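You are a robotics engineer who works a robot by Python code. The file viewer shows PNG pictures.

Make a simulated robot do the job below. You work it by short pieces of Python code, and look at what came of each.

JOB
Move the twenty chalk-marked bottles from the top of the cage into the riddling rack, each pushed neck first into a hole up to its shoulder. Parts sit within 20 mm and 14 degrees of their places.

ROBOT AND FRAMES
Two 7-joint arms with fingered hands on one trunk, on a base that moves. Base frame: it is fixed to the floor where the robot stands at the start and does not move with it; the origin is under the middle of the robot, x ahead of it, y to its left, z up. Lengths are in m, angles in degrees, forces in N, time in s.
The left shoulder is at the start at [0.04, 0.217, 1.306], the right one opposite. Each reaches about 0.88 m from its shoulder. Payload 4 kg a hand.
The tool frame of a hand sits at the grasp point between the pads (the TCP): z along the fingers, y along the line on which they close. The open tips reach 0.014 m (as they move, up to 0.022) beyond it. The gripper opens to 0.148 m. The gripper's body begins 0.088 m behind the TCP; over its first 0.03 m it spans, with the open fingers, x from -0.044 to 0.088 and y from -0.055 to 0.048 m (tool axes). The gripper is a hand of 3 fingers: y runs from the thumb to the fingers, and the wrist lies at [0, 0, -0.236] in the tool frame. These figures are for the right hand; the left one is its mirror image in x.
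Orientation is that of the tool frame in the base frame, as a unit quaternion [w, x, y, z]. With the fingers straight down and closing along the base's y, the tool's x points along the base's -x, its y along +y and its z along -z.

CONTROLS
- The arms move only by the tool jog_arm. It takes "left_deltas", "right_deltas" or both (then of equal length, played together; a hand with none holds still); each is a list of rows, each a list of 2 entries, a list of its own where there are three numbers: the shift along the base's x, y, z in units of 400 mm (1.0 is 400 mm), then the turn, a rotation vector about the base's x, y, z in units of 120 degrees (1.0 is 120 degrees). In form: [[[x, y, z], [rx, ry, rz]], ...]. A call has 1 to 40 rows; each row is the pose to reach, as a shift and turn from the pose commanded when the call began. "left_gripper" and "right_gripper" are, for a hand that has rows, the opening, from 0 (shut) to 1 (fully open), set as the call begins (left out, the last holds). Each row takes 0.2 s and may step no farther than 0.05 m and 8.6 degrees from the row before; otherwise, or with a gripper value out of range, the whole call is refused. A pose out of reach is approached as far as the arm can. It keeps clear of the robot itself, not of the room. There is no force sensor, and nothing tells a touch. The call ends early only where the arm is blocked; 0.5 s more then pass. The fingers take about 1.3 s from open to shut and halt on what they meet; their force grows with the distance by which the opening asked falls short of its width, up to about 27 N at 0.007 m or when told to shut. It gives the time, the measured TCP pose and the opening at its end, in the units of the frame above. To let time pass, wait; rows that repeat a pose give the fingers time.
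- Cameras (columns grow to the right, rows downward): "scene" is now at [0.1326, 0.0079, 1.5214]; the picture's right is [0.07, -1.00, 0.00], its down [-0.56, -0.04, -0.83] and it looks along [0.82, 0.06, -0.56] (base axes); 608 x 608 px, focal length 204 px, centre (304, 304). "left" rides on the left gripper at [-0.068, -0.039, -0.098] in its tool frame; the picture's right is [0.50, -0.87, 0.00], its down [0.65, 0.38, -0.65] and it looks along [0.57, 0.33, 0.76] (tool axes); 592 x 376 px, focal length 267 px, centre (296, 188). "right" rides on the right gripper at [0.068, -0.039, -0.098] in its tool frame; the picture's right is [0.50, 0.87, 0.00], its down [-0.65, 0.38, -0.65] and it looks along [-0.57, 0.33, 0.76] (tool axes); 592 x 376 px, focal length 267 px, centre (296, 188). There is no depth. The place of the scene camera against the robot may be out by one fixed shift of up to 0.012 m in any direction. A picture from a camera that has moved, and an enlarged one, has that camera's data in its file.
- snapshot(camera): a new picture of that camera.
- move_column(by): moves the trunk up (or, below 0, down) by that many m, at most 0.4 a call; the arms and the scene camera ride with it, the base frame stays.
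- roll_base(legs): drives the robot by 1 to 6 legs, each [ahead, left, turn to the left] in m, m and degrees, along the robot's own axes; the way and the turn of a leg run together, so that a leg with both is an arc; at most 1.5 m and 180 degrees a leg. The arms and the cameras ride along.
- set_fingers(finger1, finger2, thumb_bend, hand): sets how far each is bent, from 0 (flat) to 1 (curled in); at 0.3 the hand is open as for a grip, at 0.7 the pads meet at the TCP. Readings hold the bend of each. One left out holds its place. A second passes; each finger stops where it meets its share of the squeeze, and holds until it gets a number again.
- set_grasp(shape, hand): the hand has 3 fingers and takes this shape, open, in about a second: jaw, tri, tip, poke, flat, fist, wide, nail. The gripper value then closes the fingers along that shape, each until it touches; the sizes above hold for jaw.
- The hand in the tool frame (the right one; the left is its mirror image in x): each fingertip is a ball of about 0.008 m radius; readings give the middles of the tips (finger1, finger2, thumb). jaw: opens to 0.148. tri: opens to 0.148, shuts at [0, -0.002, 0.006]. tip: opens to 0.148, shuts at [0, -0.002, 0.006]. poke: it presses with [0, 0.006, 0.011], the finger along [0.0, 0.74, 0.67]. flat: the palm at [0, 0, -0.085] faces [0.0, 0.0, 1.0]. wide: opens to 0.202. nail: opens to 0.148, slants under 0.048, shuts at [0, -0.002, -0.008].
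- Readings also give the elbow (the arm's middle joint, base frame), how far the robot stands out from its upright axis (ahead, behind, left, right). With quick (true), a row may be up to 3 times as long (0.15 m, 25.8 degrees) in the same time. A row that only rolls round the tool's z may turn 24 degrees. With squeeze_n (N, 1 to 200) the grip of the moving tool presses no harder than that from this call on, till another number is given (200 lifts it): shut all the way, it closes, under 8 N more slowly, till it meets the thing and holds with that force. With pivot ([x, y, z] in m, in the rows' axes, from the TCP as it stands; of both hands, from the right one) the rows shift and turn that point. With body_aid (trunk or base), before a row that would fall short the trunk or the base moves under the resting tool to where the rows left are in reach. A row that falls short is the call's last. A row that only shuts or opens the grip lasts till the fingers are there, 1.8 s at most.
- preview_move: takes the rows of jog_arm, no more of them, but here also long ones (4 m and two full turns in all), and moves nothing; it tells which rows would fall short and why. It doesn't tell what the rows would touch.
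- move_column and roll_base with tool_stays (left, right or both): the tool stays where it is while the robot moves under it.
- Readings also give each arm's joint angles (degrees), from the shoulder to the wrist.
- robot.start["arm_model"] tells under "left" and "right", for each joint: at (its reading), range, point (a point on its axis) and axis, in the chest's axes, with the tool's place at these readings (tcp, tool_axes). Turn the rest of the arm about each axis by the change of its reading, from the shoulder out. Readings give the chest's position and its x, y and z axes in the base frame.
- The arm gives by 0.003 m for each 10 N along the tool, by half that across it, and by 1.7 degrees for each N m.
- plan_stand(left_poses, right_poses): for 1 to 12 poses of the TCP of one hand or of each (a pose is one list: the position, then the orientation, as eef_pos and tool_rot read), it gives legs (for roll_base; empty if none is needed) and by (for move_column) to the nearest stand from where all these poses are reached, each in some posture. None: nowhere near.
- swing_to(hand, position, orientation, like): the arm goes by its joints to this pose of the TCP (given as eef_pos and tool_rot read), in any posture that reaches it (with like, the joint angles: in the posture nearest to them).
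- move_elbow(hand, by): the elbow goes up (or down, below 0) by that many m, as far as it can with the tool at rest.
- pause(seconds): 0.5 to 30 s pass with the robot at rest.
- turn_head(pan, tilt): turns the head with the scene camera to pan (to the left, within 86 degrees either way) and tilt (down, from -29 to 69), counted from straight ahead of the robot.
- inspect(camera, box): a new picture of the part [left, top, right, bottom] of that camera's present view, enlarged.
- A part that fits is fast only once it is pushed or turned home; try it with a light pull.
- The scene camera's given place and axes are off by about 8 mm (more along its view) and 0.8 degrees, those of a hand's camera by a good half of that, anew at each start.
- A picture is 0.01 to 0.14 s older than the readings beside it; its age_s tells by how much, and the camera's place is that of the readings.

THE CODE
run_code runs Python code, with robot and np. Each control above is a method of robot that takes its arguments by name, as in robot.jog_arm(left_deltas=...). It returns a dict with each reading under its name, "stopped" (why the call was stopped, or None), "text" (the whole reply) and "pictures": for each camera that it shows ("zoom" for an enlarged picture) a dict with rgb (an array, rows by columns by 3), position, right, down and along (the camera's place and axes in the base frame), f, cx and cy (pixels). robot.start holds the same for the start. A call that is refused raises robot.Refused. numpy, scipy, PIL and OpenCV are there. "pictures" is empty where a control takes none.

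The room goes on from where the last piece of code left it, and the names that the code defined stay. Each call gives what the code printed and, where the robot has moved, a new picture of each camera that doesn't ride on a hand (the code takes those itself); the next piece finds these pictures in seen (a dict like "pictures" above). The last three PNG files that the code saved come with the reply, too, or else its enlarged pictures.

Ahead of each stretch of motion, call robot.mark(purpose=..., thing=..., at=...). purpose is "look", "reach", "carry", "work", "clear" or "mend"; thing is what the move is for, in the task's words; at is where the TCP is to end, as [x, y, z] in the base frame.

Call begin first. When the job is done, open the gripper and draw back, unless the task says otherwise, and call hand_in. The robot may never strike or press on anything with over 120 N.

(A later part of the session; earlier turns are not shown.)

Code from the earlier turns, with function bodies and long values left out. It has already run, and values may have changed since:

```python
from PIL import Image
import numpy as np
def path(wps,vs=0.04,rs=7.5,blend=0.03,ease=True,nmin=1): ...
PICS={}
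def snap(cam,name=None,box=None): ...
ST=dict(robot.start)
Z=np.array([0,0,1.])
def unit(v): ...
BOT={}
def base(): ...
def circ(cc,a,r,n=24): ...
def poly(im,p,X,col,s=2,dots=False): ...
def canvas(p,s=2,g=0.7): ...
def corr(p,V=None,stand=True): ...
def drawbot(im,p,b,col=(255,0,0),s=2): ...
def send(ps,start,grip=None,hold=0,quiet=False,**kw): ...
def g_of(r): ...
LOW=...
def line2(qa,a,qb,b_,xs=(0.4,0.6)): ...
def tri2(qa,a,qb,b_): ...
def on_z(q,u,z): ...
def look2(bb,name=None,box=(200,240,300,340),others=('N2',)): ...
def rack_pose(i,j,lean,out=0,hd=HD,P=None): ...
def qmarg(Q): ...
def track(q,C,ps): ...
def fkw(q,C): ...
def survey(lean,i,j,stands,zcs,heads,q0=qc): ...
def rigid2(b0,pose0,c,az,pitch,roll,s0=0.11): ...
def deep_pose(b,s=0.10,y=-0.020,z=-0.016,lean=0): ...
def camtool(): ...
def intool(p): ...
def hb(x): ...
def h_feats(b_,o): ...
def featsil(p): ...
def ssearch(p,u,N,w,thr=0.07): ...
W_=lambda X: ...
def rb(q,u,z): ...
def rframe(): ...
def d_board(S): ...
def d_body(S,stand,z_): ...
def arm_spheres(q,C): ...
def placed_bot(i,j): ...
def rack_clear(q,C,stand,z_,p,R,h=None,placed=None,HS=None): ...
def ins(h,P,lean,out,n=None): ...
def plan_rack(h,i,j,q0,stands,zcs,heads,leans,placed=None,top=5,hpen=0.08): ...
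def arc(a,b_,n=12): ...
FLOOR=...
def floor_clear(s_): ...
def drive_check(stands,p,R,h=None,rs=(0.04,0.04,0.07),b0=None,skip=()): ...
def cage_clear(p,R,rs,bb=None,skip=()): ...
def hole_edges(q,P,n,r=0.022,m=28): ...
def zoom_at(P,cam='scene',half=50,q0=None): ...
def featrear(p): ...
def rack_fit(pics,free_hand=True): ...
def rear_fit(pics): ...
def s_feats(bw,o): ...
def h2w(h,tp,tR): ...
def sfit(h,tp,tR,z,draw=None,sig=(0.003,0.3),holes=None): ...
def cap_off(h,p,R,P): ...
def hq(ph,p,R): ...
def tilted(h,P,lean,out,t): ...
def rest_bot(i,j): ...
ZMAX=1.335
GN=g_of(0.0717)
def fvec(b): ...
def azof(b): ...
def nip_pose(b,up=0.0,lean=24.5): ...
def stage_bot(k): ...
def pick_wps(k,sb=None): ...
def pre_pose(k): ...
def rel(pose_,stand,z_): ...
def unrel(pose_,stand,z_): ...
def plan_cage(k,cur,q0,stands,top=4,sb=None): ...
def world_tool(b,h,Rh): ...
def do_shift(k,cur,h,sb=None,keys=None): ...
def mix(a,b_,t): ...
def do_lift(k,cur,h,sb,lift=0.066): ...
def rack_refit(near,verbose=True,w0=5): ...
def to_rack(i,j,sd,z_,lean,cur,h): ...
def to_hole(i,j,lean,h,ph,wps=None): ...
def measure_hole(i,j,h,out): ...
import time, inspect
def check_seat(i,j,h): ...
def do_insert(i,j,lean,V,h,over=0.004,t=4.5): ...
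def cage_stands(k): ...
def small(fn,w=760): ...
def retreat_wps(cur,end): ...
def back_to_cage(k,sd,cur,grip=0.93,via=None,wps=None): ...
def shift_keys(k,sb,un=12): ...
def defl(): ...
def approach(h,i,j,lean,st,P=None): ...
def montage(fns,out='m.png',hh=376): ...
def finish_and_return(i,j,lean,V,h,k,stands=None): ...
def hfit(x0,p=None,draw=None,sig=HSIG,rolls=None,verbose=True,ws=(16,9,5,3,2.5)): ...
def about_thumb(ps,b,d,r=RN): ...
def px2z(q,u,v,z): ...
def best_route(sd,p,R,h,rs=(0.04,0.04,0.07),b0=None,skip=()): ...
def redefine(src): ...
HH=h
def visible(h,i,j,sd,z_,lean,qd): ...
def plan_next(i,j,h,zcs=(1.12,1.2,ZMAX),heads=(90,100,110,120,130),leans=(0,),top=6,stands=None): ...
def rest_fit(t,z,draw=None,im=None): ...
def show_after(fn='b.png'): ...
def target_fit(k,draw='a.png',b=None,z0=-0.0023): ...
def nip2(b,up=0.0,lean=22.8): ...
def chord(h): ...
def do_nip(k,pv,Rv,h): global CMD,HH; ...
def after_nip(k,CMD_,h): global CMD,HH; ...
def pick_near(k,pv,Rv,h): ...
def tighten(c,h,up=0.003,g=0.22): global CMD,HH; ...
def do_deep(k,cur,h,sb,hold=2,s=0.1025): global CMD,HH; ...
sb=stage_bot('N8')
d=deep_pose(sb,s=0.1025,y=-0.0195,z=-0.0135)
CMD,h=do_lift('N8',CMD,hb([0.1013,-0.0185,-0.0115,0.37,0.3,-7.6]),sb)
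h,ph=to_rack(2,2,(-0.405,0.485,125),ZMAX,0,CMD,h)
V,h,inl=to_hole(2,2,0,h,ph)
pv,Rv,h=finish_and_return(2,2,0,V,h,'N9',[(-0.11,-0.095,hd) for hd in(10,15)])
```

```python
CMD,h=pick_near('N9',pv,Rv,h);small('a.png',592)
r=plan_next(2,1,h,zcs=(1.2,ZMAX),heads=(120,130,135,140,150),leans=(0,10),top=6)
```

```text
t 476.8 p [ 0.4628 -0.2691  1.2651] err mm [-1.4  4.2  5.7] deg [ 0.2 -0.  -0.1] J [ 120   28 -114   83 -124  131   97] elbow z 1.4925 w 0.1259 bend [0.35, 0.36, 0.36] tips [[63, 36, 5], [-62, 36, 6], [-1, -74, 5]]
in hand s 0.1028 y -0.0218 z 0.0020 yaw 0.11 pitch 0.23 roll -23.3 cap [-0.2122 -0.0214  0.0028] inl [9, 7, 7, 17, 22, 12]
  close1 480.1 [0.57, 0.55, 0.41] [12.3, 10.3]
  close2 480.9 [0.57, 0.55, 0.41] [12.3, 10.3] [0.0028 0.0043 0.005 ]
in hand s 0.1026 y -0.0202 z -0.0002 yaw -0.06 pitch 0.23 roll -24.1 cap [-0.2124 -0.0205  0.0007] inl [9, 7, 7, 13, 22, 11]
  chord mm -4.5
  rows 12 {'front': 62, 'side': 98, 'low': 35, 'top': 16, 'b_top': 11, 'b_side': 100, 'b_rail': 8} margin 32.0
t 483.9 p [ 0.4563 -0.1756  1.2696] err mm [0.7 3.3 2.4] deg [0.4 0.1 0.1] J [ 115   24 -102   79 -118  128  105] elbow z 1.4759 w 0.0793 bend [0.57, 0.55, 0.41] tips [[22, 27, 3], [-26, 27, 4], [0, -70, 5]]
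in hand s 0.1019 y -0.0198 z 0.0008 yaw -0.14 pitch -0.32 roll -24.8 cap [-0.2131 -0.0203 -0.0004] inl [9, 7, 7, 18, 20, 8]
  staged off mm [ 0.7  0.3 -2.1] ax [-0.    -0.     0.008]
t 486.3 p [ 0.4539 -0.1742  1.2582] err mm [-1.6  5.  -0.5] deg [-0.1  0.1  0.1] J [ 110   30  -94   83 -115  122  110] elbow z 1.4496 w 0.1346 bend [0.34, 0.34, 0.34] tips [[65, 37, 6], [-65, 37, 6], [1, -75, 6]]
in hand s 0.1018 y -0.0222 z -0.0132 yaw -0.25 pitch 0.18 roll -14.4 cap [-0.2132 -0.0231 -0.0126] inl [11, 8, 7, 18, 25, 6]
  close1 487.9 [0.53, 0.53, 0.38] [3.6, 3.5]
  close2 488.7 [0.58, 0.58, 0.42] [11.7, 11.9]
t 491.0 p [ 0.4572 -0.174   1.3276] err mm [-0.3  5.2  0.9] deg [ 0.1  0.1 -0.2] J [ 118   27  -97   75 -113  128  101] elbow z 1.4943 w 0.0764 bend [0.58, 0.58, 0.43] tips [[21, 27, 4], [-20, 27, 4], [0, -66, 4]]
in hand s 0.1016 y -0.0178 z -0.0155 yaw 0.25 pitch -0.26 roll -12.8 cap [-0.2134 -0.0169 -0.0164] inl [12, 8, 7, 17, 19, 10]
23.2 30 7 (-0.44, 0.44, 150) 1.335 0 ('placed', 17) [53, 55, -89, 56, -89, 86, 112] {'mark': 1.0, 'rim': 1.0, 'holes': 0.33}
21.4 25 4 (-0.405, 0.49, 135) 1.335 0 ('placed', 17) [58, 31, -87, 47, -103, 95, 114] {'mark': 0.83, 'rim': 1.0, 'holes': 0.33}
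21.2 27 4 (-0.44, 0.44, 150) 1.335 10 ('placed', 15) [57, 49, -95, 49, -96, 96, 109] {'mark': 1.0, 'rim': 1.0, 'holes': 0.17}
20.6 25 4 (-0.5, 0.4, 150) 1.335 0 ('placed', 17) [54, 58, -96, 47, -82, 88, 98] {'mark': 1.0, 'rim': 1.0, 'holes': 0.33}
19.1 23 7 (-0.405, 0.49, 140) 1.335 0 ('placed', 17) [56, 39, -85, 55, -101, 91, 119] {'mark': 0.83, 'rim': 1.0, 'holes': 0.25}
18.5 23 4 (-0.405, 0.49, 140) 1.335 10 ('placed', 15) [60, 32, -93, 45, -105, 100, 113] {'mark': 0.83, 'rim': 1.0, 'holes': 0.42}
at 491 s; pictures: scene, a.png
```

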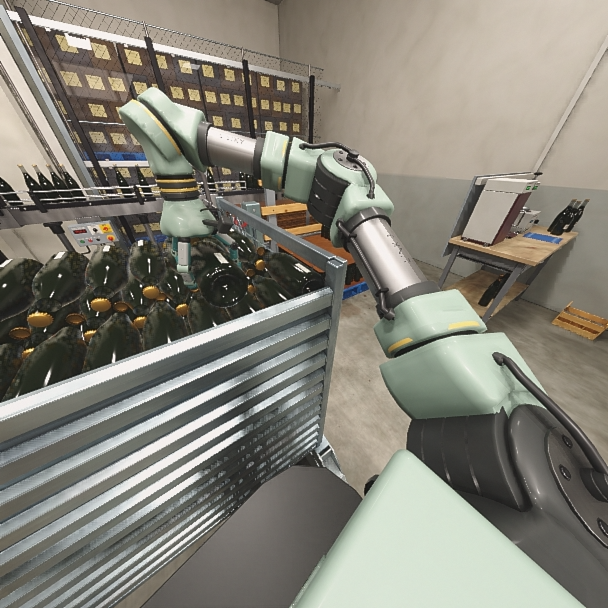

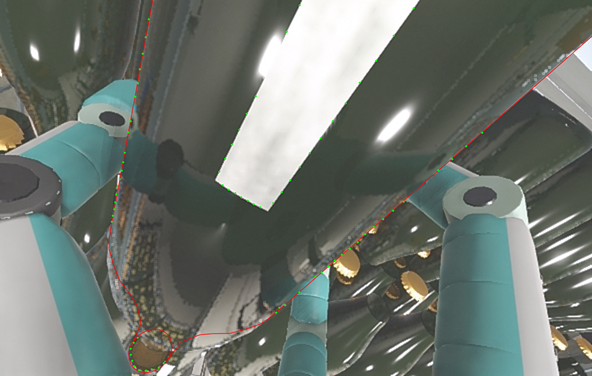

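```python
redefine(inspect.getsource(do_nip).replace("    res=send([c_]*3,n_,grip=0.28,quiet=True);CMD=c_;","    if sum(defl())>19: c_=n_\n    else: res=send([c_]*3,n_,grip=0.28,quiet=True)\n    CMD=c_;"))
PICS['N10z']=zoom_at(BOT['N10']['base']+BOT['N10']['ax']*0.12,half=60)
h,ph=to_rack(2,1,(-0.435,0.445,146),ZMAX,0,CMD,h)
V,h,inl=to_hole(2,1,0,h,ph);montage(['a.png','b.png'],hh=420)
b=BOT['N10'];print([cage_clear(*nip2(b,u),[0.072]*3,None,('N10',)) for u in(0,0.03)],cage_clear(*pre_pose('N10'),[0.077]*3))
```

```text
route [[-0.34, 0.07, 50.59], [-0.44, 0.44, 146.0]] {'floor': 29, 'front': 36, 'side': 154, 'low': 70, 'top': 83, 'b_top': 26, 'b_side': 20, 'b_rail': 21}
drive [[-0.124, 0.264, 40.89], [0.438, 0.044, 95.41]] -> [ -0.4358   0.4429 145.5   ] err [-0.0008 -0.0021 -0.5   ] dt 7.2
in hand s 0.1006 y -0.0177 z -0.0151 yaw -0.00 pitch -0.25 roll -12.8 cap [-0.2144 -0.0177 -0.016 ] inl [12, 8, 7, 21, 21, 11]
  rack refit: holes 8 rms 0.10 moved mm [ 2.5 -1.4 -2.1] rot [-0.05 -0.   -0.1 ]
  rows 13 e 0.0001 margin 27.0 {'board': 165, 'hbody': 193, 'bbody': 117, 'barm': 101, 'bboard': 21, 'placed': 27}
t 501.9 p [-0.5656  0.9137  0.8895] err mm [0.8 1.4 0.3] deg [ 0.   0.3 -0.2] J [  55   60  -84   89 -100   83  140] elbow z 1.2185 w 0.075 bend [0.59, 0.58, 0.43] tips [[17, 28, 3], [-20, 27, 4], [0, -66, 4]]
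in hand s 0.0990 y -0.0175 z -0.0150 yaw -1.15 pitch 0.88 roll -12.9 cap [-0.2159 -0.0219 -0.0117] inl [13, 11, 7, 20, 22, 10]
  rack refit: holes 7 rms 0.11 moved mm [-0.4  0.2 -0.2] rot [-0.01  0.01  0.06]
scene fit shift mm [ 0.7 -4.  -2.5] along view 0.2 rot [ 0.08  0.   -0.03] inl [10, 10, 4, 4, 4, 8, 12]
  cap off [ 1.1  2.5 25.1  1.  -0.9]
[{'front': 37, 'side': 1, 'low': -10, 'top': 28}, {'front': 37, 'side': 6, 'low': 19, 'top': 26}] {'front': 64, 'side': 34, 'low': 50, 'top': 37}
at 502 s; pictures: scene, m.png
```

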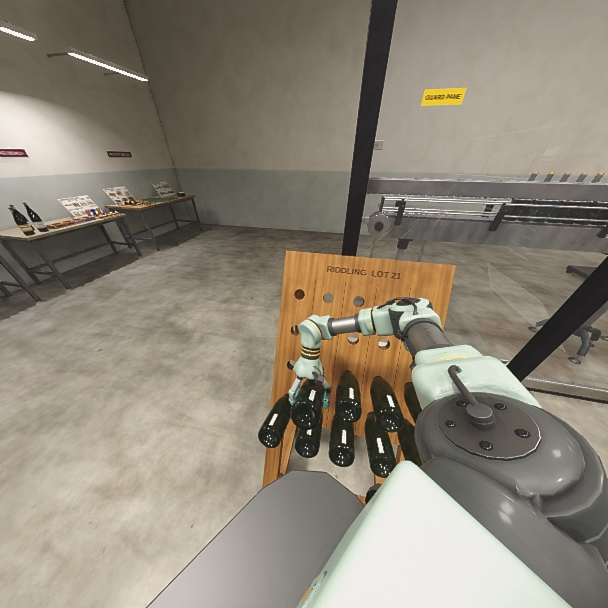

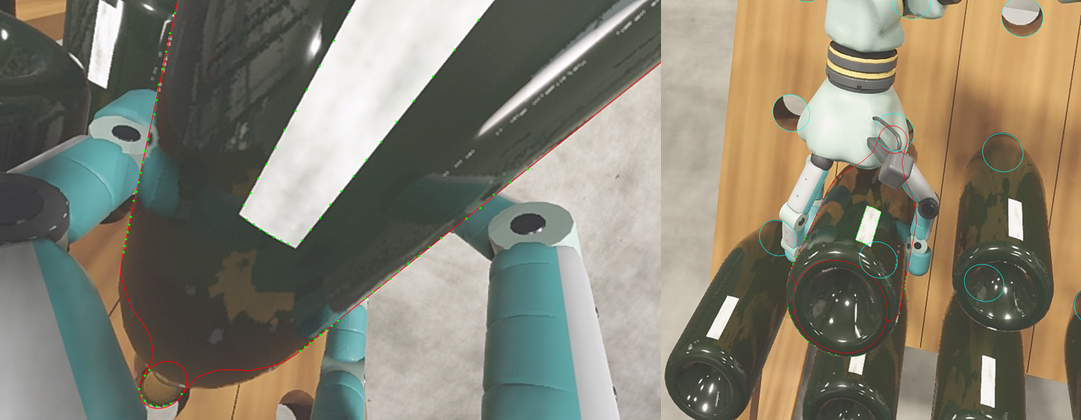

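```python
pv,Rv,h=finish_and_return(2,1,0,V,h,'N10',[(-0.11,-0.095,hd) for hd in(0,5,10)])
q=corr(PICS['N10z']);im=canvas(q,1);drawbot(im,q,BOT['N10'],s=1);Image.fromarray(im).save('c.png');montage(['b.png','c.png'],hh=500)
```

```text
t 504.7 p [-0.5675  1.0023  0.8213] err mm [-1.4 -1.8  7.7] deg [-0.4 -0.7 -1.1] J [ 54  50 -86  58 -98  84 118] elbow z 1.1875 w 0.0744 bend [0.59, 0.59, 0.43] tips [[18, 27, 4], [-19, 27, 4], [0, -66, 4]]
in hand s 0.1002 y -0.0179 z -0.0151 yaw -0.70 pitch -0.02 roll -12.8 cap [-0.2147 -0.0205 -0.0152] inl [12, 10, 7, 18, 18, 3]
scene fit shift mm [-1.9 -3.3 -3.3] along view 1.2 rot [ 0.09  0.02 -0.03] inl [10, 10, 4, 4, 10, 9, 19]
  seated: cap off [  1.    9.8 -86.3   0.7   4.9]
(np.float64(19.2), 28, 6, (-0.11, -0.095, 0), np.float64(1.44), 63, [117, 25, -96, 68, -117, 131, 85])
(np.float64(18.2), 25, 6, (-0.11, -0.095, 5), np.float64(1.43), 61, [117, 32, -96, 74, -119, 133, 88])
(np.float64(17.1), 22, 6, (-0.11, -0.095, 10), np.float64(1.43), 60, [118, 40, -95, 80, -121, 136, 89])
rows 19 e 0.0001 margin 29.0 {'board': 42, 'hbody': 247, 'placed': 12} [[-0.28, 0.07, 72.75], [-0.11, -0.1, 0.0]] {'floor': 21, 'front': 50, 'side': 34, 'low': 50, 'top': 37}
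t 512.4 p [-0.7634  0.994   1.3596] err mm [-3.6  5.5  4.9] deg [-0.   0.1 -0.2] J [ 126   20 -118   60 -122  135   68] elbow z 1.5334 w 0.1379 bend [0.33, 0.33, 0.32] tips [[67, 39, 6], [-68, 38, 5], [0, -77, 6]]
drive [[-0.435, -0.026, -72.75], [0.044, -0.247, -72.75]] -> [-0.1074 -0.0923  0.7   ] err [0.0026 0.0027 0.7   ] dt 7.0
right t 519.4 p [ 0.4764 -0.356   1.3601] q [0.004, -0.016, 0.984, -0.176] w 0.1379 bend [0.33, 0.33, 0.32] J [126.6, 20.6, -118.0, 60.3, -122.5, 134.9, 68.0] elbow [0.2267, -0.4083, 1.5368] base [-0.1074, -0.0923, 0.7] chest z 1.3363
  rest (2, 1) depth 89.3 yaw -0.3 sag 6.7 roll -12 [10, 10, 4, 3, 10, 10, 15]
in hand s 0.1134 y 0.0040 z 0.0927 yaw -0.71 pitch -0.55 roll -21.8 cap [-0.2015  0.0015  0.0908] inl [7, 5, 7, 17, 26, 11]
  hand seen - given mm [ 0.9 -3.5  1.7] used [ 1.6 -3.8 -0.7] deg [-0.02  0.87  0.1 ]
at 519 s; pictures: scene, a.png, m.png
```

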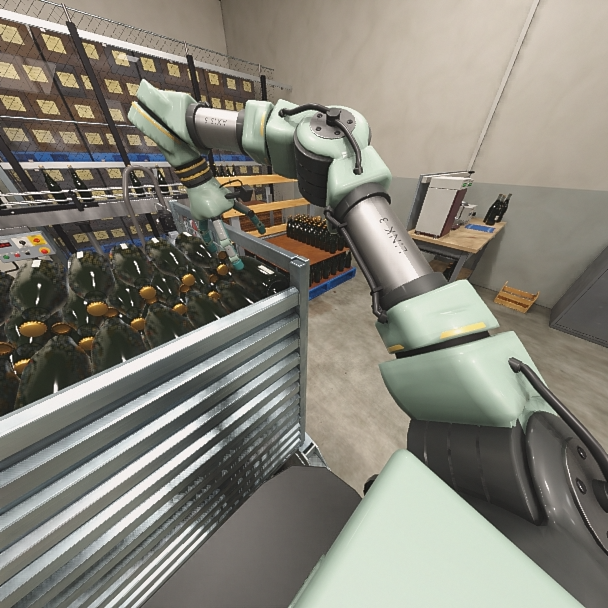

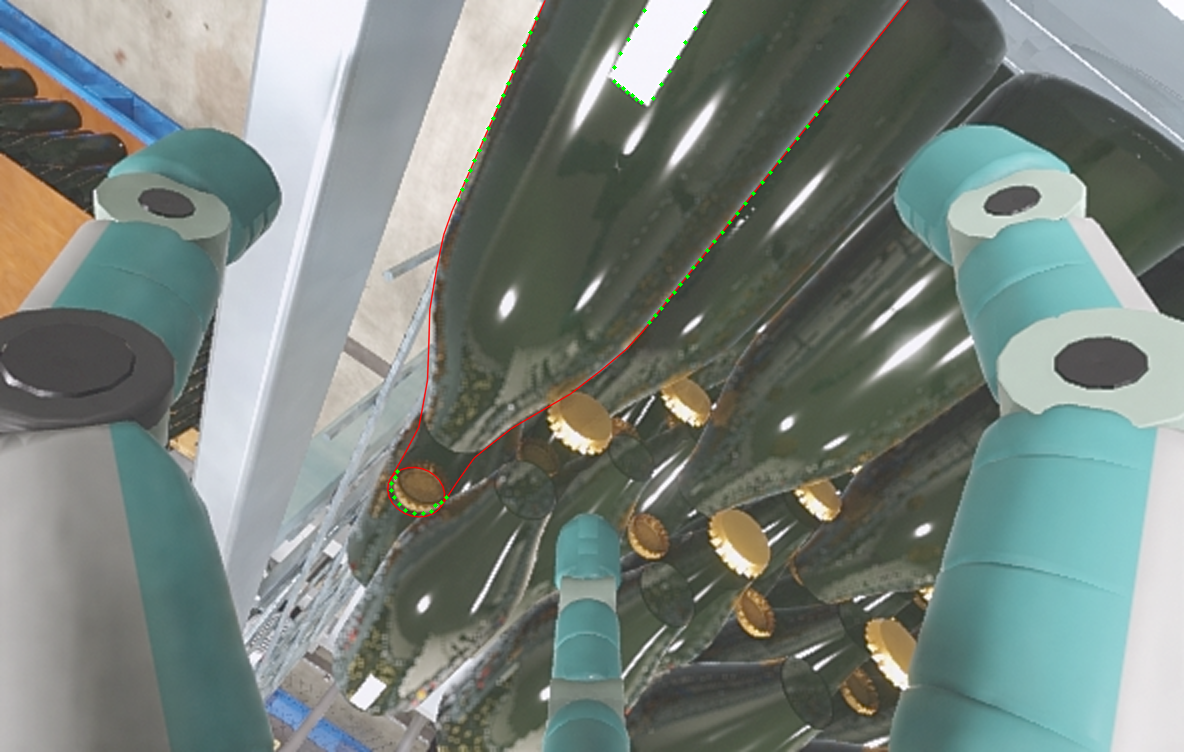

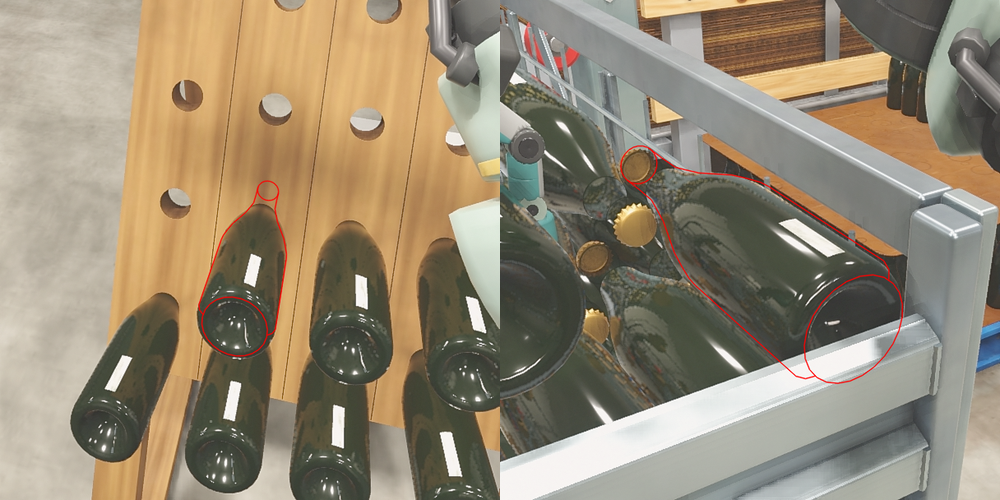

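```python
p=snap('right');qt=intool(p);qw=dict(qt);qw.update(position=pv+Rv@qt['position'],right=Rv@qt['right'],down=Rv@qt['down'],along=Rv@qt['along'])
b=BOT['N10'];f=fvec(b)
def loc(P): w=P-b['base'];return np.round([w@b['ax'],w@f,w[2]],4)
for nm,uv,zs in(('in-top',(362,0),(1.335,)),('in-top',(255,450),(1.335,)),('in-bot',(465,0),(1.30,1.295,1.29)),('in-bot',(300,460),(1.30,1.295,1.29)),('out-top',(262,0),(1.335,)),('wire top',(388,274),(1.29,1.28,1.27,1.26))):
    print(nm,[loc(px2z(qw,uv[0]/2,uv[1]/2,z)).tolist() for z in zs])
qs=corr(PICS['N10z']);sc=608/500
def rayq(q,u,v): d=q['along']+q['right']*(u-q['cx'])/q['f']+q['down']*(v-q['cy'])/q['f'];return q['position'],unit(d)
def tri_(r1,r2):
    A_=sum(np.eye(3)-np.outer(d,d) for o,d in(r1,r2));P=np.linalg.solve(A_,sum((np.eye(3)-np.outer(d,d))@o for o,d in(r1,r2)));return P,[round(float(np.linalg.norm(np.cross(P-o,d)))*1000,1) for o,d in(r1,r2)]
for uv in((267,178),(352,232)):
    P,e=tri_(rayq(qw,194,137),rayq(qs,uv[0]*sc,uv[1]*sc));print(loc(P),e)
    o,d=rayq(qs,uv[0]*sc,uv[1]*sc)
    for l in(-0.06,-0.065,-0.07): t=(l-(o-b['base'])@f)/(d@f);print('   ',loc(o+d*t))
z=snap('right',box=(130,0,330,127));Image.fromarray(canvas(corr(z),2)).save('a.png')
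```

```text
in-top [[0.0877, -0.0611, 0.0628]]
in-top [[0.267, -0.0584, 0.0628]]
in-bot [[0.0814, -0.0561, 0.0278], [0.0824, -0.0586, 0.0228], [0.0835, -0.0612, 0.0178]]
in-bot [[0.3107, -0.0568, 0.0278], [0.3188, -0.0594, 0.0228], [0.3269, -0.062, 0.0178]]
out-top [[0.1025, -0.0861, 0.0628]]
wire top [[0.1844, -0.0533, 0.0178], [0.1923, -0.0579, 0.0078], [0.2002, -0.0626, -0.0022], [0.2081, -0.0673, -0.0122]]
[ 0.181  -0.0493  0.0232] [1.7, 1.7]
    [ 0.2029 -0.06    0.0134]
    [ 0.2115 -0.065   0.0094]
    [ 0.2201 -0.07    0.0053]
[ 0.1994 -0.1002 -0.0339] [33.7, 33.7]
    [ 0.0883 -0.06    0.0134]
    [ 0.0951 -0.065   0.0094]
    [ 0.102  -0.07    0.0053]
at 519 s; pictures: a.png
```

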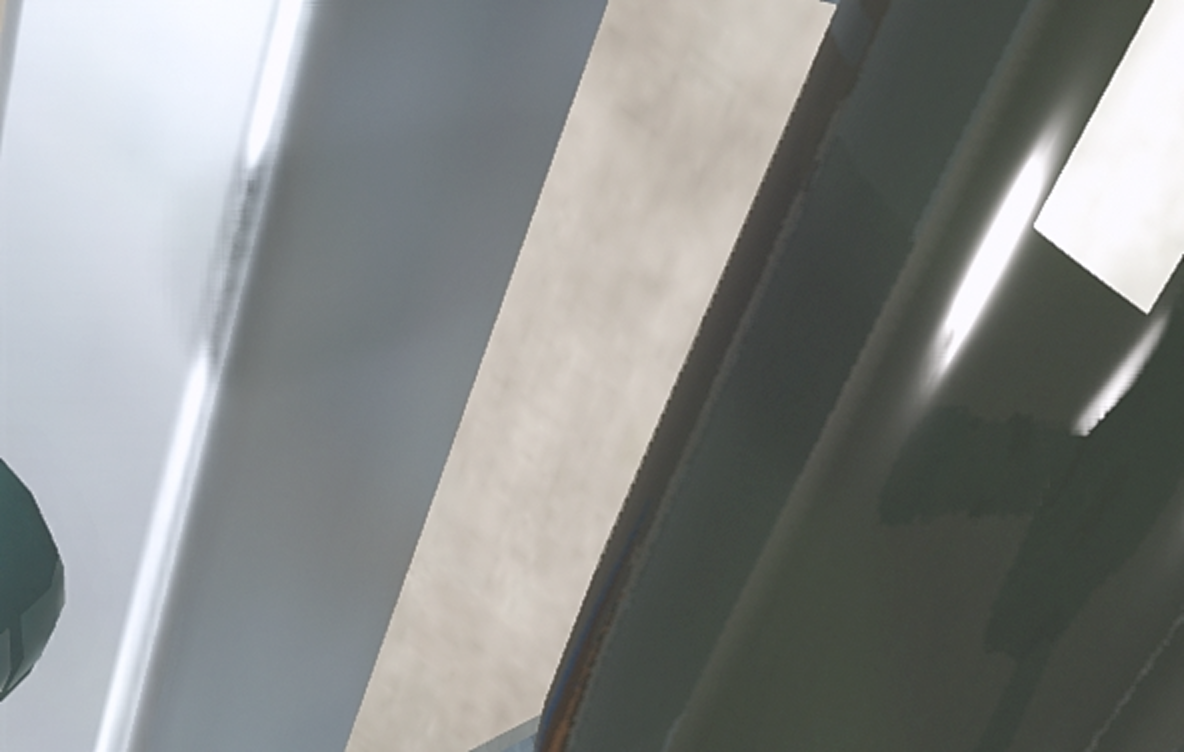

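```python
b=BOT['N10'];SG=np.array([0.003,0.003,0.003,0.8,0.8,10])
def seen_pose(b,cmd,h,up):
    a=cmd[1].T@b['ax'];B0=cmd[1].T@(b['base']-cmd[0]);s=-B0[0]/a[0];c=B0+a*s
    h1,p=hfit([s,c[1],c[2]+0.002,0,0,h['x'][5]-2],sig=np.array([0.003,0.003,0.004,0.5,0.4,10]),rolls=h['x'][5]+np.arange(-14,10,1.),draw='a.png')
    w=world_tool(b,h1,cmd[1]);print('  seen - wanted mm',((w[0]-cmd[0])*1000).round(1));return h1,w
robot.mark(purpose='reach',thing='chalk-marked bottle on the cage, beside the rail',at=nip2(b)[0].tolist())
c1=nip2(b,0.043);c1=(c1[0]+fvec(b)*0.001,c1[1])
res=send(path([(pv,Rv),c1],vs=0.018,rs=5),(pv,Rv),grip=GN);CMD=c1
h,w=seen_pose(b,c1,h,0.043);small('a.png',800)
```

```text
t 521.7 p [ 0.4652 -0.3617  1.3026] err mm [-0.9  0.2  0.2] deg [ 0.2 -0.1 -0.1] J [ 122   25 -115   73 -125  131   81] elbow z 1.5087 w 0.1237 bend [0.36, 0.36, 0.37] tips [[63, 36, 7], [-62, 36, 6], [0, -72, 6]]
in hand s 0.1018 y -0.0098 z 0.0382 yaw 0.15 pitch -0.23 roll -24.0 cap [-0.2132 -0.0092  0.0373] inl [10, 4, 7, 20, 26, 12]
  seen - wanted mm [-1.  -3.1  1.2]
at 522 s; pictures: scene, a.png
```

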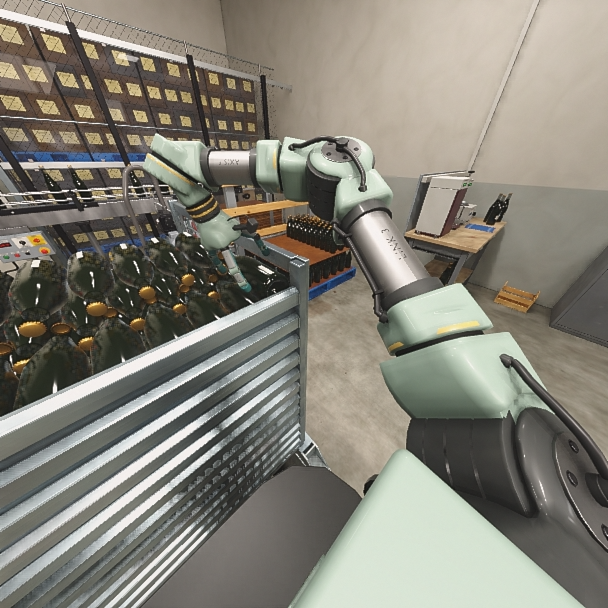

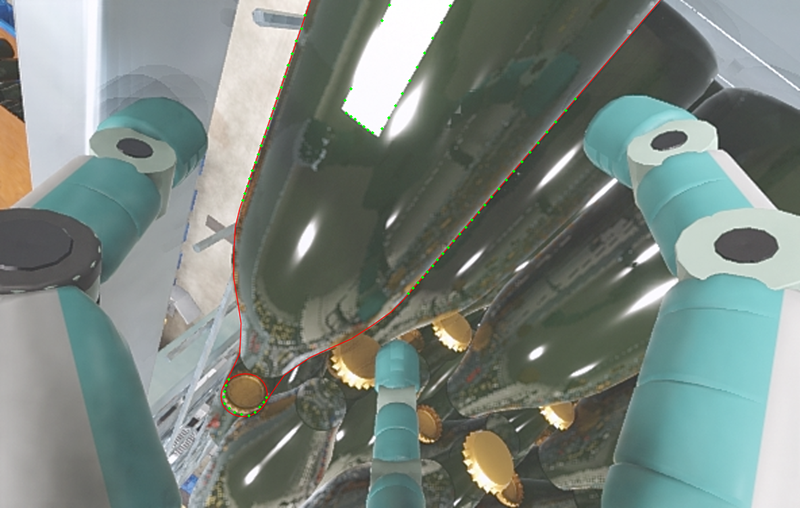

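```python
p=snap('right');qt=intool(p);q2=dict(qt);q2.update(position=w[0]+w[1]@qt['position'],right=w[1]@qt['right'],down=w[1]@qt['down'],along=w[1]@qt['along'])
k_=592/800
for nm,uv,zs in(('in-bot',(238,0),(1.305,1.30,1.295,1.29)),('in-top',(95,0),(1.34,1.335,1.33)),('wire1',(255,17),(1.295,1.29,1.285))):
    print(nm,[loc(px2z(q2,uv[0]*k_,uv[1]*k_,z)).tolist() for z in zs])
P,e=tri_(rayq(qw,194,137),rayq(q2,196*k_,248*k_));print('wire2',loc(P),e)
c2=nip2(b,0.011);c2=(c2[0]+fvec(b)*0.001,c2[1])
res=send(path([w,c2],vs=0.012,rs=5),w);CMD=c2
h,w=seen_pose(b,c2,h,0.011);small('a.png',800)
```

```text
in-bot [[0.0692, -0.0523, 0.0328], [0.0709, -0.0562, 0.0278], [0.0725, -0.0601, 0.0228], [0.0742, -0.064, 0.0178]]
in-top [[0.0769, -0.0582, 0.0678], [0.0799, -0.0646, 0.0628], [0.083, -0.071, 0.0578]]
wire1 [[0.0736, -0.053, 0.0228], [0.0753, -0.0566, 0.0178], [0.077, -0.0602, 0.0128]]
wire2 [ 0.1771 -0.049   0.0271] [0.0, 0.0]
t 522.8 p [ 0.4653 -0.3637  1.2689] err mm [-0.9  2.7 -1.5] deg [ 0.1 -0.1 -0.1] J [ 119   27 -114   76 -126  128   85] elbow z 1.4914 w 0.1239 bend [0.36, 0.36, 0.37] tips [[63, 36, 7], [-62, 36, 6], [0, -72, 6]]
in hand s 0.1033 y -0.0202 z 0.0072 yaw 0.33 pitch 0.26 roll -24.0 cap [-0.2117 -0.019   0.0081] inl [9, 7, 7, 18, 24, 12]
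  seen - wanted mm [ 0.4 -0.9  0.5]
at 523 s; pictures: scene, a.png
```

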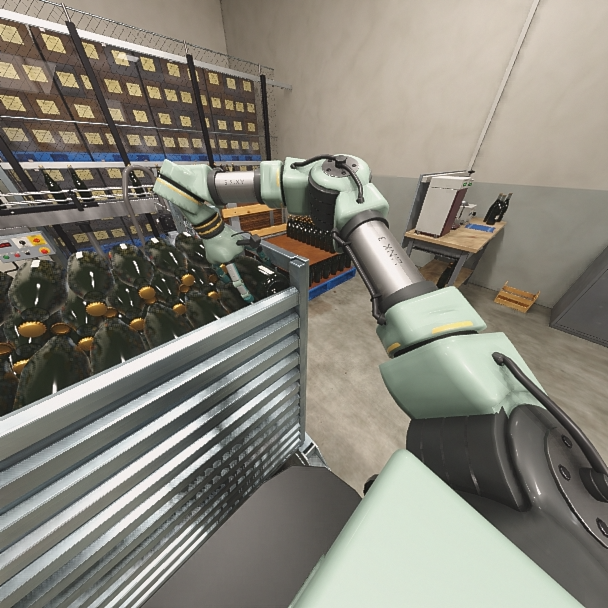

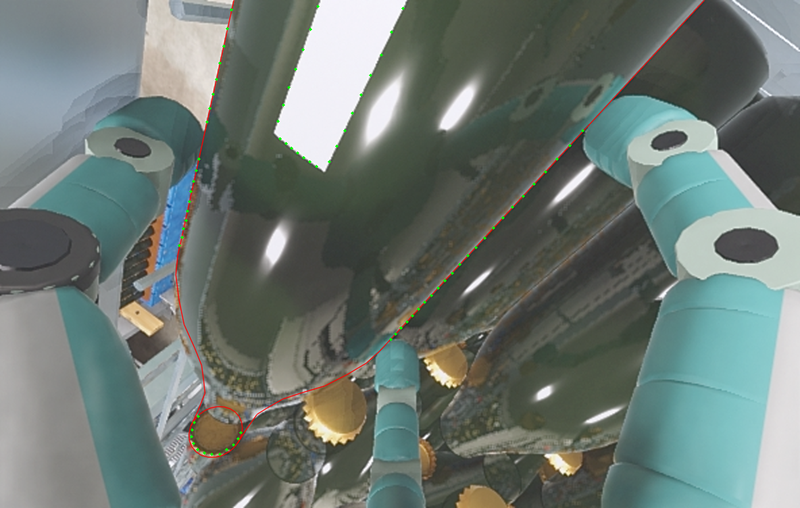

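```python
def close_nip(b,n_,h0):
    global CMD,HH
    res=send([n_],n_,grip=0.35,quiet=True);print('  close1',ST['clock'],ST['right_bend'],defl())
    c_=(n_[0]+Z*0.001,n_[1])
    if min(defl())<2: c_=about_thumb(n_,b,1.2)
    if sum(defl())>19: c_=n_
    else: res=send([c_]*3,n_,grip=0.28,quiet=True)
    CMD=c_;print('  close2',ST['clock'],ST['right_bend'],defl(),np.round(np.array(ST['right_fingertips'])[:,2],4))
    h1,p=hfit(h0['x'],draw='a.png',sig=SG);HH=h1;print('  chord mm %.1f'%(chord(h1)*1000))
    return c_,h1
n_=nip2(b,0.002);n_=(n_[0]+fvec(b)*0.001,n_[1])
res=send([mix(w,n_,0.6),n_],w);CMD=n_
h,w=seen_pose(b,n_,h,0.002)
assert h['x'][2]<0.0035
CMD,h=close_nip(b,n_,h);small('a.png',800)
```

```text
t 523.8 p [ 0.4646 -0.3617  1.2642] err mm [-1.6  5.9  2.8] deg [ 0.4  0.4 -0.2] J [ 118   27 -114   76 -126  128   85] elbow z 1.4871 w 0.1263 bend [0.36, 0.36, 0.35] tips [[62, 34, 6], [-62, 36, 6], [-1, -75, 5]]
in hand s 0.1028 y -0.0231 z 0.0023 yaw 0.15 pitch -0.07 roll -24.6 cap [-0.2122 -0.0225  0.0021] inl [8, 6, 7, 16, 22, 10]
  seen - wanted mm [-0.2  1.   4. ]
  close1 525.4 [0.5, 0.38, 0.37] [0.8, -1.1]
  close2 526.6 [0.57, 0.43, 0.4] [9.8, -1.3] [0.0026 0.0074 0.0056]
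in hand s 0.1033 y -0.0214 z -0.0003 yaw 1.10 pitch 0.81 roll -27.4 cap [-0.2117 -0.0173  0.0027] inl [8, 6, 7, 13, 22, 12]
  chord mm -5.6
at 527 s; pictures: scene, a.png
```

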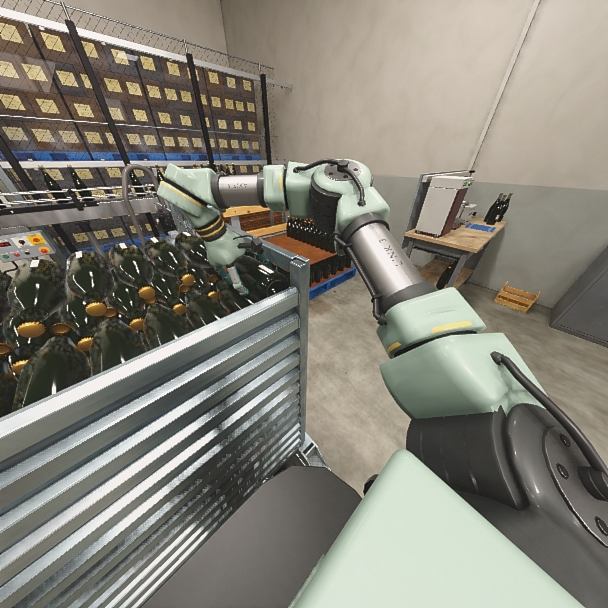

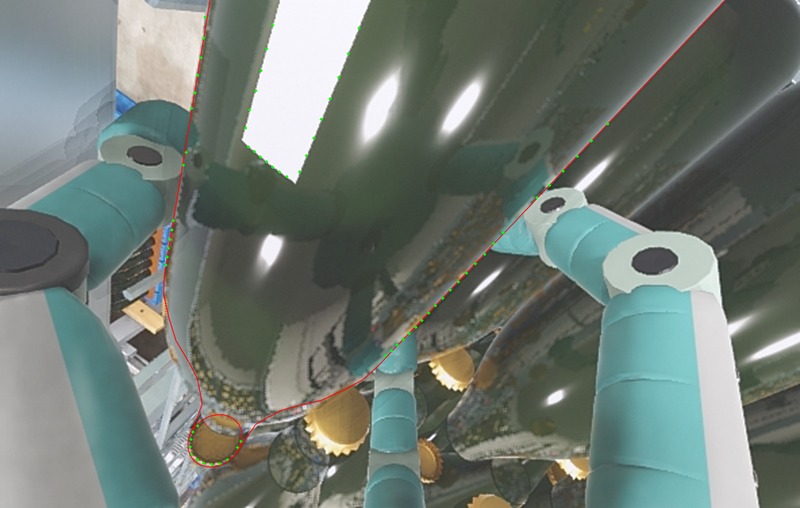

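```python
c_=about_thumb((CMD[0]+Z*0.0015,CMD[1]),b,1.2);res=send([c_]*3,CMD,grip=0.22);CMD=c_;print(defl())
h,p=hfit(h['x'],draw='a.png',sig=SG);print('chord',chord(h));small('a.png',592)
sb=stage_bot('N10');st=world_tool(b,h,CMD[1])
for c,pt,ro in shift_keys('N10',sb):
    (p_,R_),b1=rigid2(b,st,c,azof(b),pt,ro,0.1);print(loc(c),cage_clear(p_,R_,[.04,.04,.07],b1,('N10',)))
```

```text
t 527.3 p [ 0.4696 -0.3639  1.2632] err mm [ 3.4  2.7 -2.6] deg [-0.3 -0.8 -1.3] J [ 118   28 -112   76 -126  127   87] elbow z 1.4826 w 0.0919 bend [0.57, 0.43, 0.41] tips [[24, 25, 4], [-50, 28, 7], [0, -70, 3]]
[9.8, -0.3]
in hand s 0.1039 y -0.0214 z -0.0000 yaw 1.47 pitch 0.40 roll -26.9 cap [-0.211  -0.016   0.0015] inl [8, 6, 7, 13, 21, 13]
chord -0.004447750507776078
[ 0.1015 -0.      0.016 ] {'front': 63, 'side': 2, 'low': 17, 'top': 47, 'b_top': 3, 'b_side': 6, 'b_rail': 14}
[0.1013 0.0028 0.044 ] {'front': 72, 'side': 4, 'low': 43, 'top': 52, 'b_top': 18, 'b_side': 8, 'b_rail': 17}
[0.0984 0.0285 0.053 ] {'front': 72, 'side': 29, 'low': 56, 'top': 60, 'b_top': 16, 'b_side': 32, 'b_rail': 15}
[0.0961 0.0684 0.053 ] {'front': 70, 'side': 69, 'low': 61, 'top': 67, 'b_top': 17, 'b_side': 71, 'b_rail': 12}
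[0.0947 0.0931 0.042 ] {'front': 65, 'side': 93, 'low': 48, 'top': 60, 'b_top': 19, 'b_side': 95, 'b_rail': 9}
[0.0946 0.095  0.016 ] {'front': 60, 'side': 95, 'low': 24, 'top': 56, 'b_top': 3, 'b_side': 97, 'b_rail': 7}
[ 0.0946  0.095  -0.001 ] {'front': 56, 'side': 95, 'low': 9, 'top': 49, 'b_top': 0, 'b_side': 97, 'b_rail': 6}
at 527 s; pictures: scene, a.png
```

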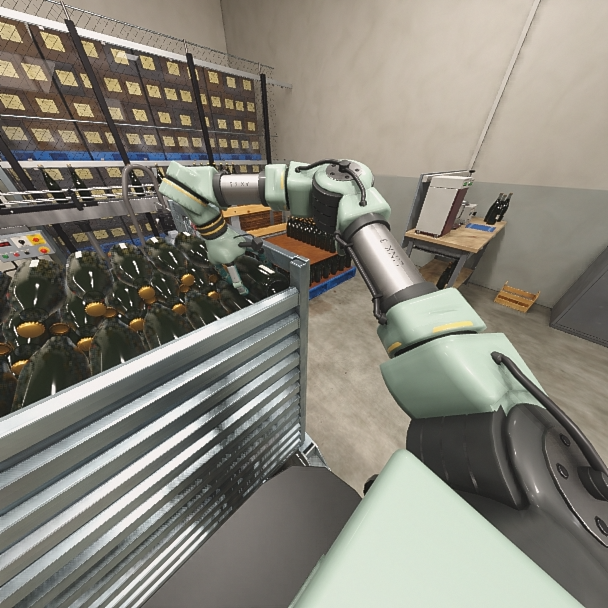

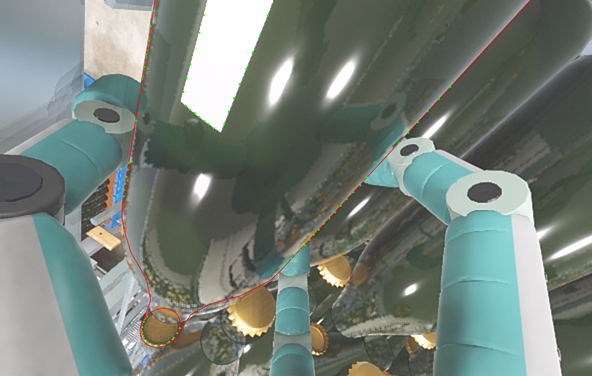

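```python
kk=shift_keys('N10',sb);f=fvec(b)
kk[0]=(kk[0][0]+f*0.0015+b['ax']*0.001,)+kk[0][1:];kk[1]=(kk[1][0]+f*0.002+b['ax']*0.001,)+kk[1][1:]
redefine(inspect.getsource(do_shift).replace("cl['side']>3","cl['side']>0"))
CMD,h,sb=do_shift('N10',CMD,h,sb,kk);HH=h;assert ST['right_gripper_width']>0.068 and sum(h['inl'])>50 and h['x'][2]<0.012,'slipped in shift'
CMD,h=do_deep('N10',CMD,h,sb)
CMD,h=do_lift('N10',CMD,h,sb);small('a.png',592)
r=plan_next(2,0,h,zcs=(1.2,ZMAX),heads=(130,140,150,160),leans=(0,10),top=8)
```

```text
rows 12 {'front': 64, 'side': 5, 'low': 35, 'top': 49, 'b_top': 10, 'b_side': 9, 'b_rail': 8} margin 35.0
t 530.3 p [ 0.4578 -0.2674  1.2688] err mm [-1.7  5.3  0.8] deg [-0.1  0.   0.9] J [ 114   24 -101   76 -119  125   94] elbow z 1.4753 w 0.0783 bend [0.59, 0.54, 0.4] tips [[19, 24, 3], [-29, 25, 6], [1, -72, 4]]
in hand s 0.1025 y -0.0224 z 0.0011 yaw -0.10 pitch 0.59 roll -26.2 cap [-0.2125 -0.0228  0.0033] inl [9, 7, 7, 15, 17, 12]
  staged off mm [ 1.4 -1.1 -2. ] ax [ 0.    -0.018 -0.003]
t 532.8 p [ 0.4558 -0.2685  1.2577] err mm [-2.   5.9 -1. ] deg [ 0.1 -0.2  0.8] J [ 110   29  -95   78 -116  121   96] elbow z 1.4482 w 0.1347 bend [0.33, 0.34, 0.34] tips [[64, 38, 5], [-65, 38, 6], [1, -74, 6]]
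in hand s 0.1004 y -0.0222 z -0.0137 yaw -0.61 pitch 0.70 roll -20.7 cap [-0.2146 -0.0245 -0.0111] inl [11, 8, 7, 14, 23, 3]
  close1 534.4 [0.53, 0.53, 0.36] [3.0, 1.2]
  close2 535.2 [0.59, 0.59, 0.42] [13.2, 11.6]
t 537.4 p [ 0.458  -0.2671  1.326 ] err mm [-1.8  7.3 -0.7] deg [0.3 0.2 1. ] J [ 118   26  -99   69 -113  128   86] elbow z 1.4929 w 0.0743 bend [0.59, 0.59, 0.42] tips [[19, 27, 4], [-19, 26, 4], [0, -68, 4]]
in hand s 0.1005 y -0.0178 z -0.0169 yaw -0.31 pitch -0.13 roll -19.9 cap [-0.2145 -0.019  -0.0174] inl [11, 9, 7, 18, 18, 5]
15.9 33 4 (-0.5, 0.4, 150) 1.2 0 ('placed', 17) [71, 55, -91, 55, -98, 106, 110] {'mark': 1.0, 'rim': 1.0, 'holes': 0.27}
15.9 34 4 (-0.56, 0.375, 150) 1.2 0 ('placed', 17) [72, 61, -95, 56, -95, 105, 104] {'mark': 1.0, 'rim': 1.0, 'holes': 0.27}
15.9 36 6 (-0.62, 0.36, 150) 1.2 0 ('placed', 17) [74, 67, -102, 58, -91, 104, 99] {'mark': 1.0, 'rim': 1.0, 'holes': 0.27}
15.1 33 7 (-0.5, 0.4, 160) 1.2 0 ('placed', 17) [69, 71, -95, 65, -89, 98, 114] {'mark': 1.0, 'rim': 1.0, 'holes': 0.18}
15.1 36 6 (-0.56, 0.375, 160) 1.2 0 ('placed', 17) [74, 76, -105, 65, -84, 96, 107] {'mark': 1.0, 'rim': 1.0, 'holes': 0.18}
15.1 29 3 (-0.62, 0.36, 160) 1.2 0 ('placed', 17) [82, 82, -118, 65, -81, 95, 100] {'mark': 1.0, 'rim': 0.62, 'holes': 0.18}
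15.1 28 4 (-0.56, 0.375, 150) 1.2 10 ('placed', 14) [75, 55, -102, 50, -102, 114, 99] {'mark': 1.0, 'rim': 1.0, 'holes': 0.18}
15.1 32 4 (-0.62, 0.36, 150) 1.2 10 ('placed', 14) [76, 62, -107, 54, -99, 111, 96] {'mark': 1.0, 'rim': 1.0, 'holes': 0.18}
at 537 s; pictures: scene, a.png
```

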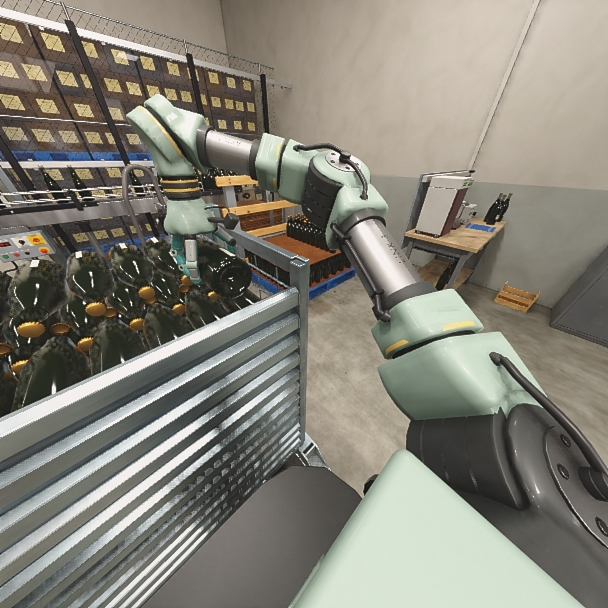

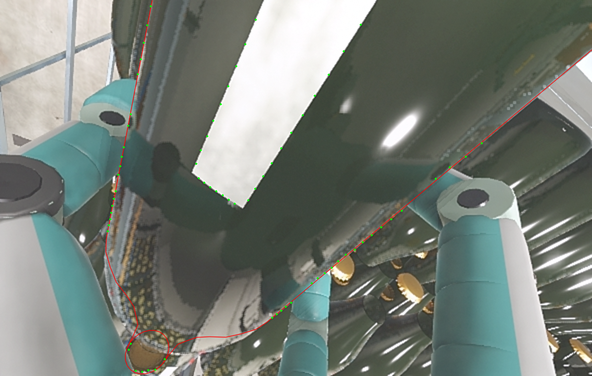

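```python
q0=corr(snap('scene'));z=zoom_at(np.array([0.76,-0.30,1.29]),half=55,q0=q0);PICS['F10z']=z;q=corr(z);im=canvas(q,2)
for k in('F7','F8','F9','F10'): drawbot(im,q,BOT[k])
Image.fromarray(im).save('a.png');small('a.png',1000)
p=snap('left');Image.fromarray(canvas(p,2)).save('b.png')
print([(l['base'].round(3).tolist(),int(np.sign(l['ax'][0]))) for l in LOW])
```

```text
[([0.34, 0.511, 1.199], 1), ([0.342, 0.416, 1.199], 1), ([0.344, 0.321, 1.199], 1), ([0.346, 0.226, 1.199], 1), ([0.349, 0.131, 1.199], 1), ([0.351, 0.036, 1.199], 1), ([0.353, -0.059, 1.199], 1), ([0.356, -0.154, 1.199], 1), ([0.358, -0.249, 1.199], 1), ([0.36, -0.344, 1.199], 1), ([0.363, -0.438, 1.199], 1), ([0.858, 0.574, 1.199], -1), ([0.86, 0.479, 1.199], -1), ([0.863, 0.384, 1.199], -1), ([0.865, 0.288, 1.199], -1), ([0.867, 0.194, 1.199], -1), ([0.87, 0.099, 1.199], -1), ([0.872, 0.003, 1.199], -1), ([0.874, -0.092, 1.199], -1), ([0.877, -0.186, 1.199], -1), ([0.879, -0.282, 1.199], -1), ([0.881, -0.376, 1.199], -1)]
at 537 s; pictures: a.png, b.png
```

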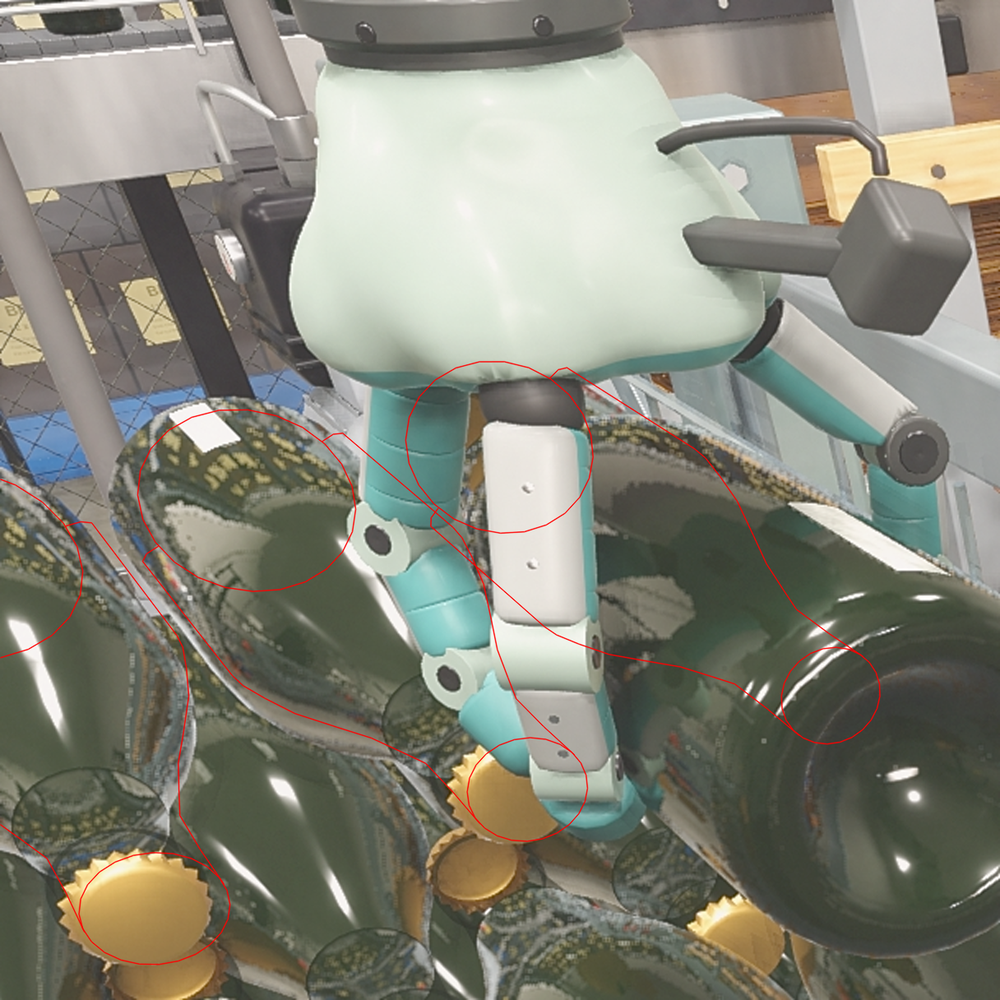

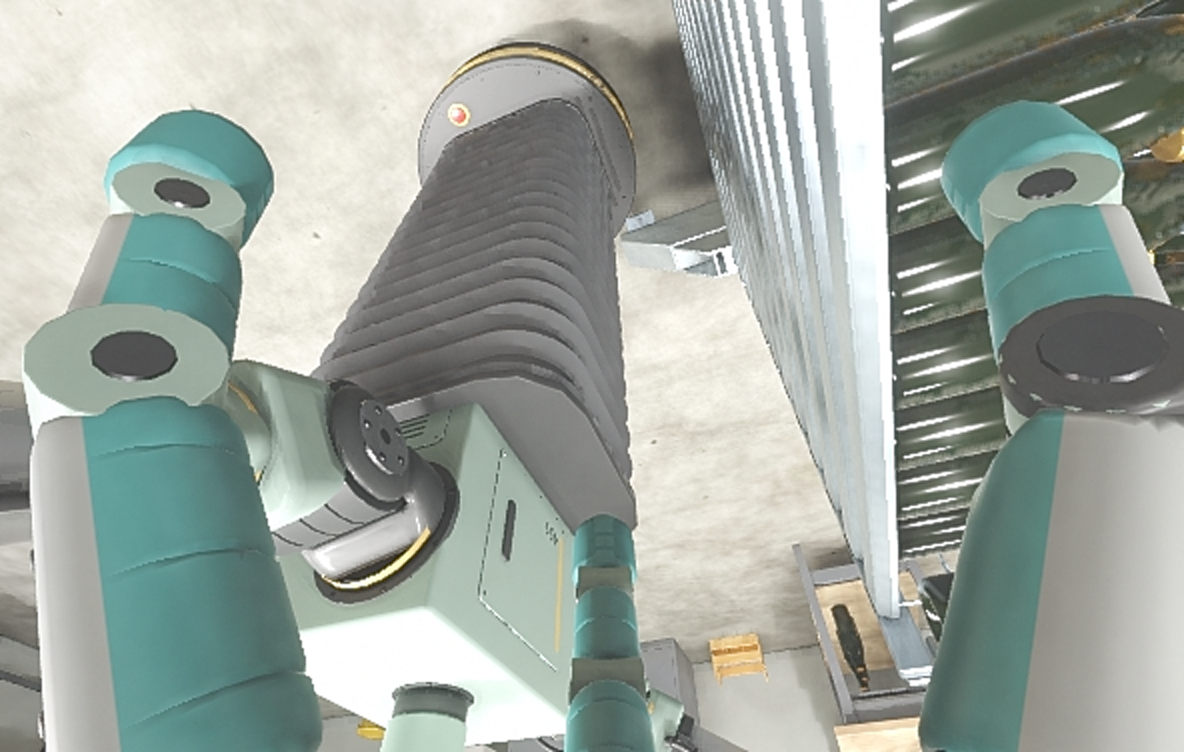

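```python
z=snap('left',box=(285,85,385,150));q=corr(z);im=canvas(q,2)
lo,hi=FLOOR[4]
poly(im,q,np.array([[lo[0],lo[1],0],[hi[0],lo[1],0],[hi[0],hi[1],0],[lo[0],hi[1],0],[lo[0],lo[1],0]]),(255,0,0),2)
for zz,c in((0.0,(0,255,0)),(0.15,(255,0,255))): poly(im,q,circ(np.r_[base()[:2],zz],Z,0.276,n=72),c,2)
Image.fromarray(im).save('a.png');ZL=q
q=corr(PICS['footR']);im=canvas(q,1);poly(im,q,np.array([[lo[0],lo[1],0],[hi[0],lo[1],0],[hi[0],hi[1],0],[lo[0],hi[1],0],[lo[0],lo[1],0]]),(255,0,0),1);Image.fromarray(im).save('b.png')
```

```text
at 537 s; pictures: a.png, b.png
```

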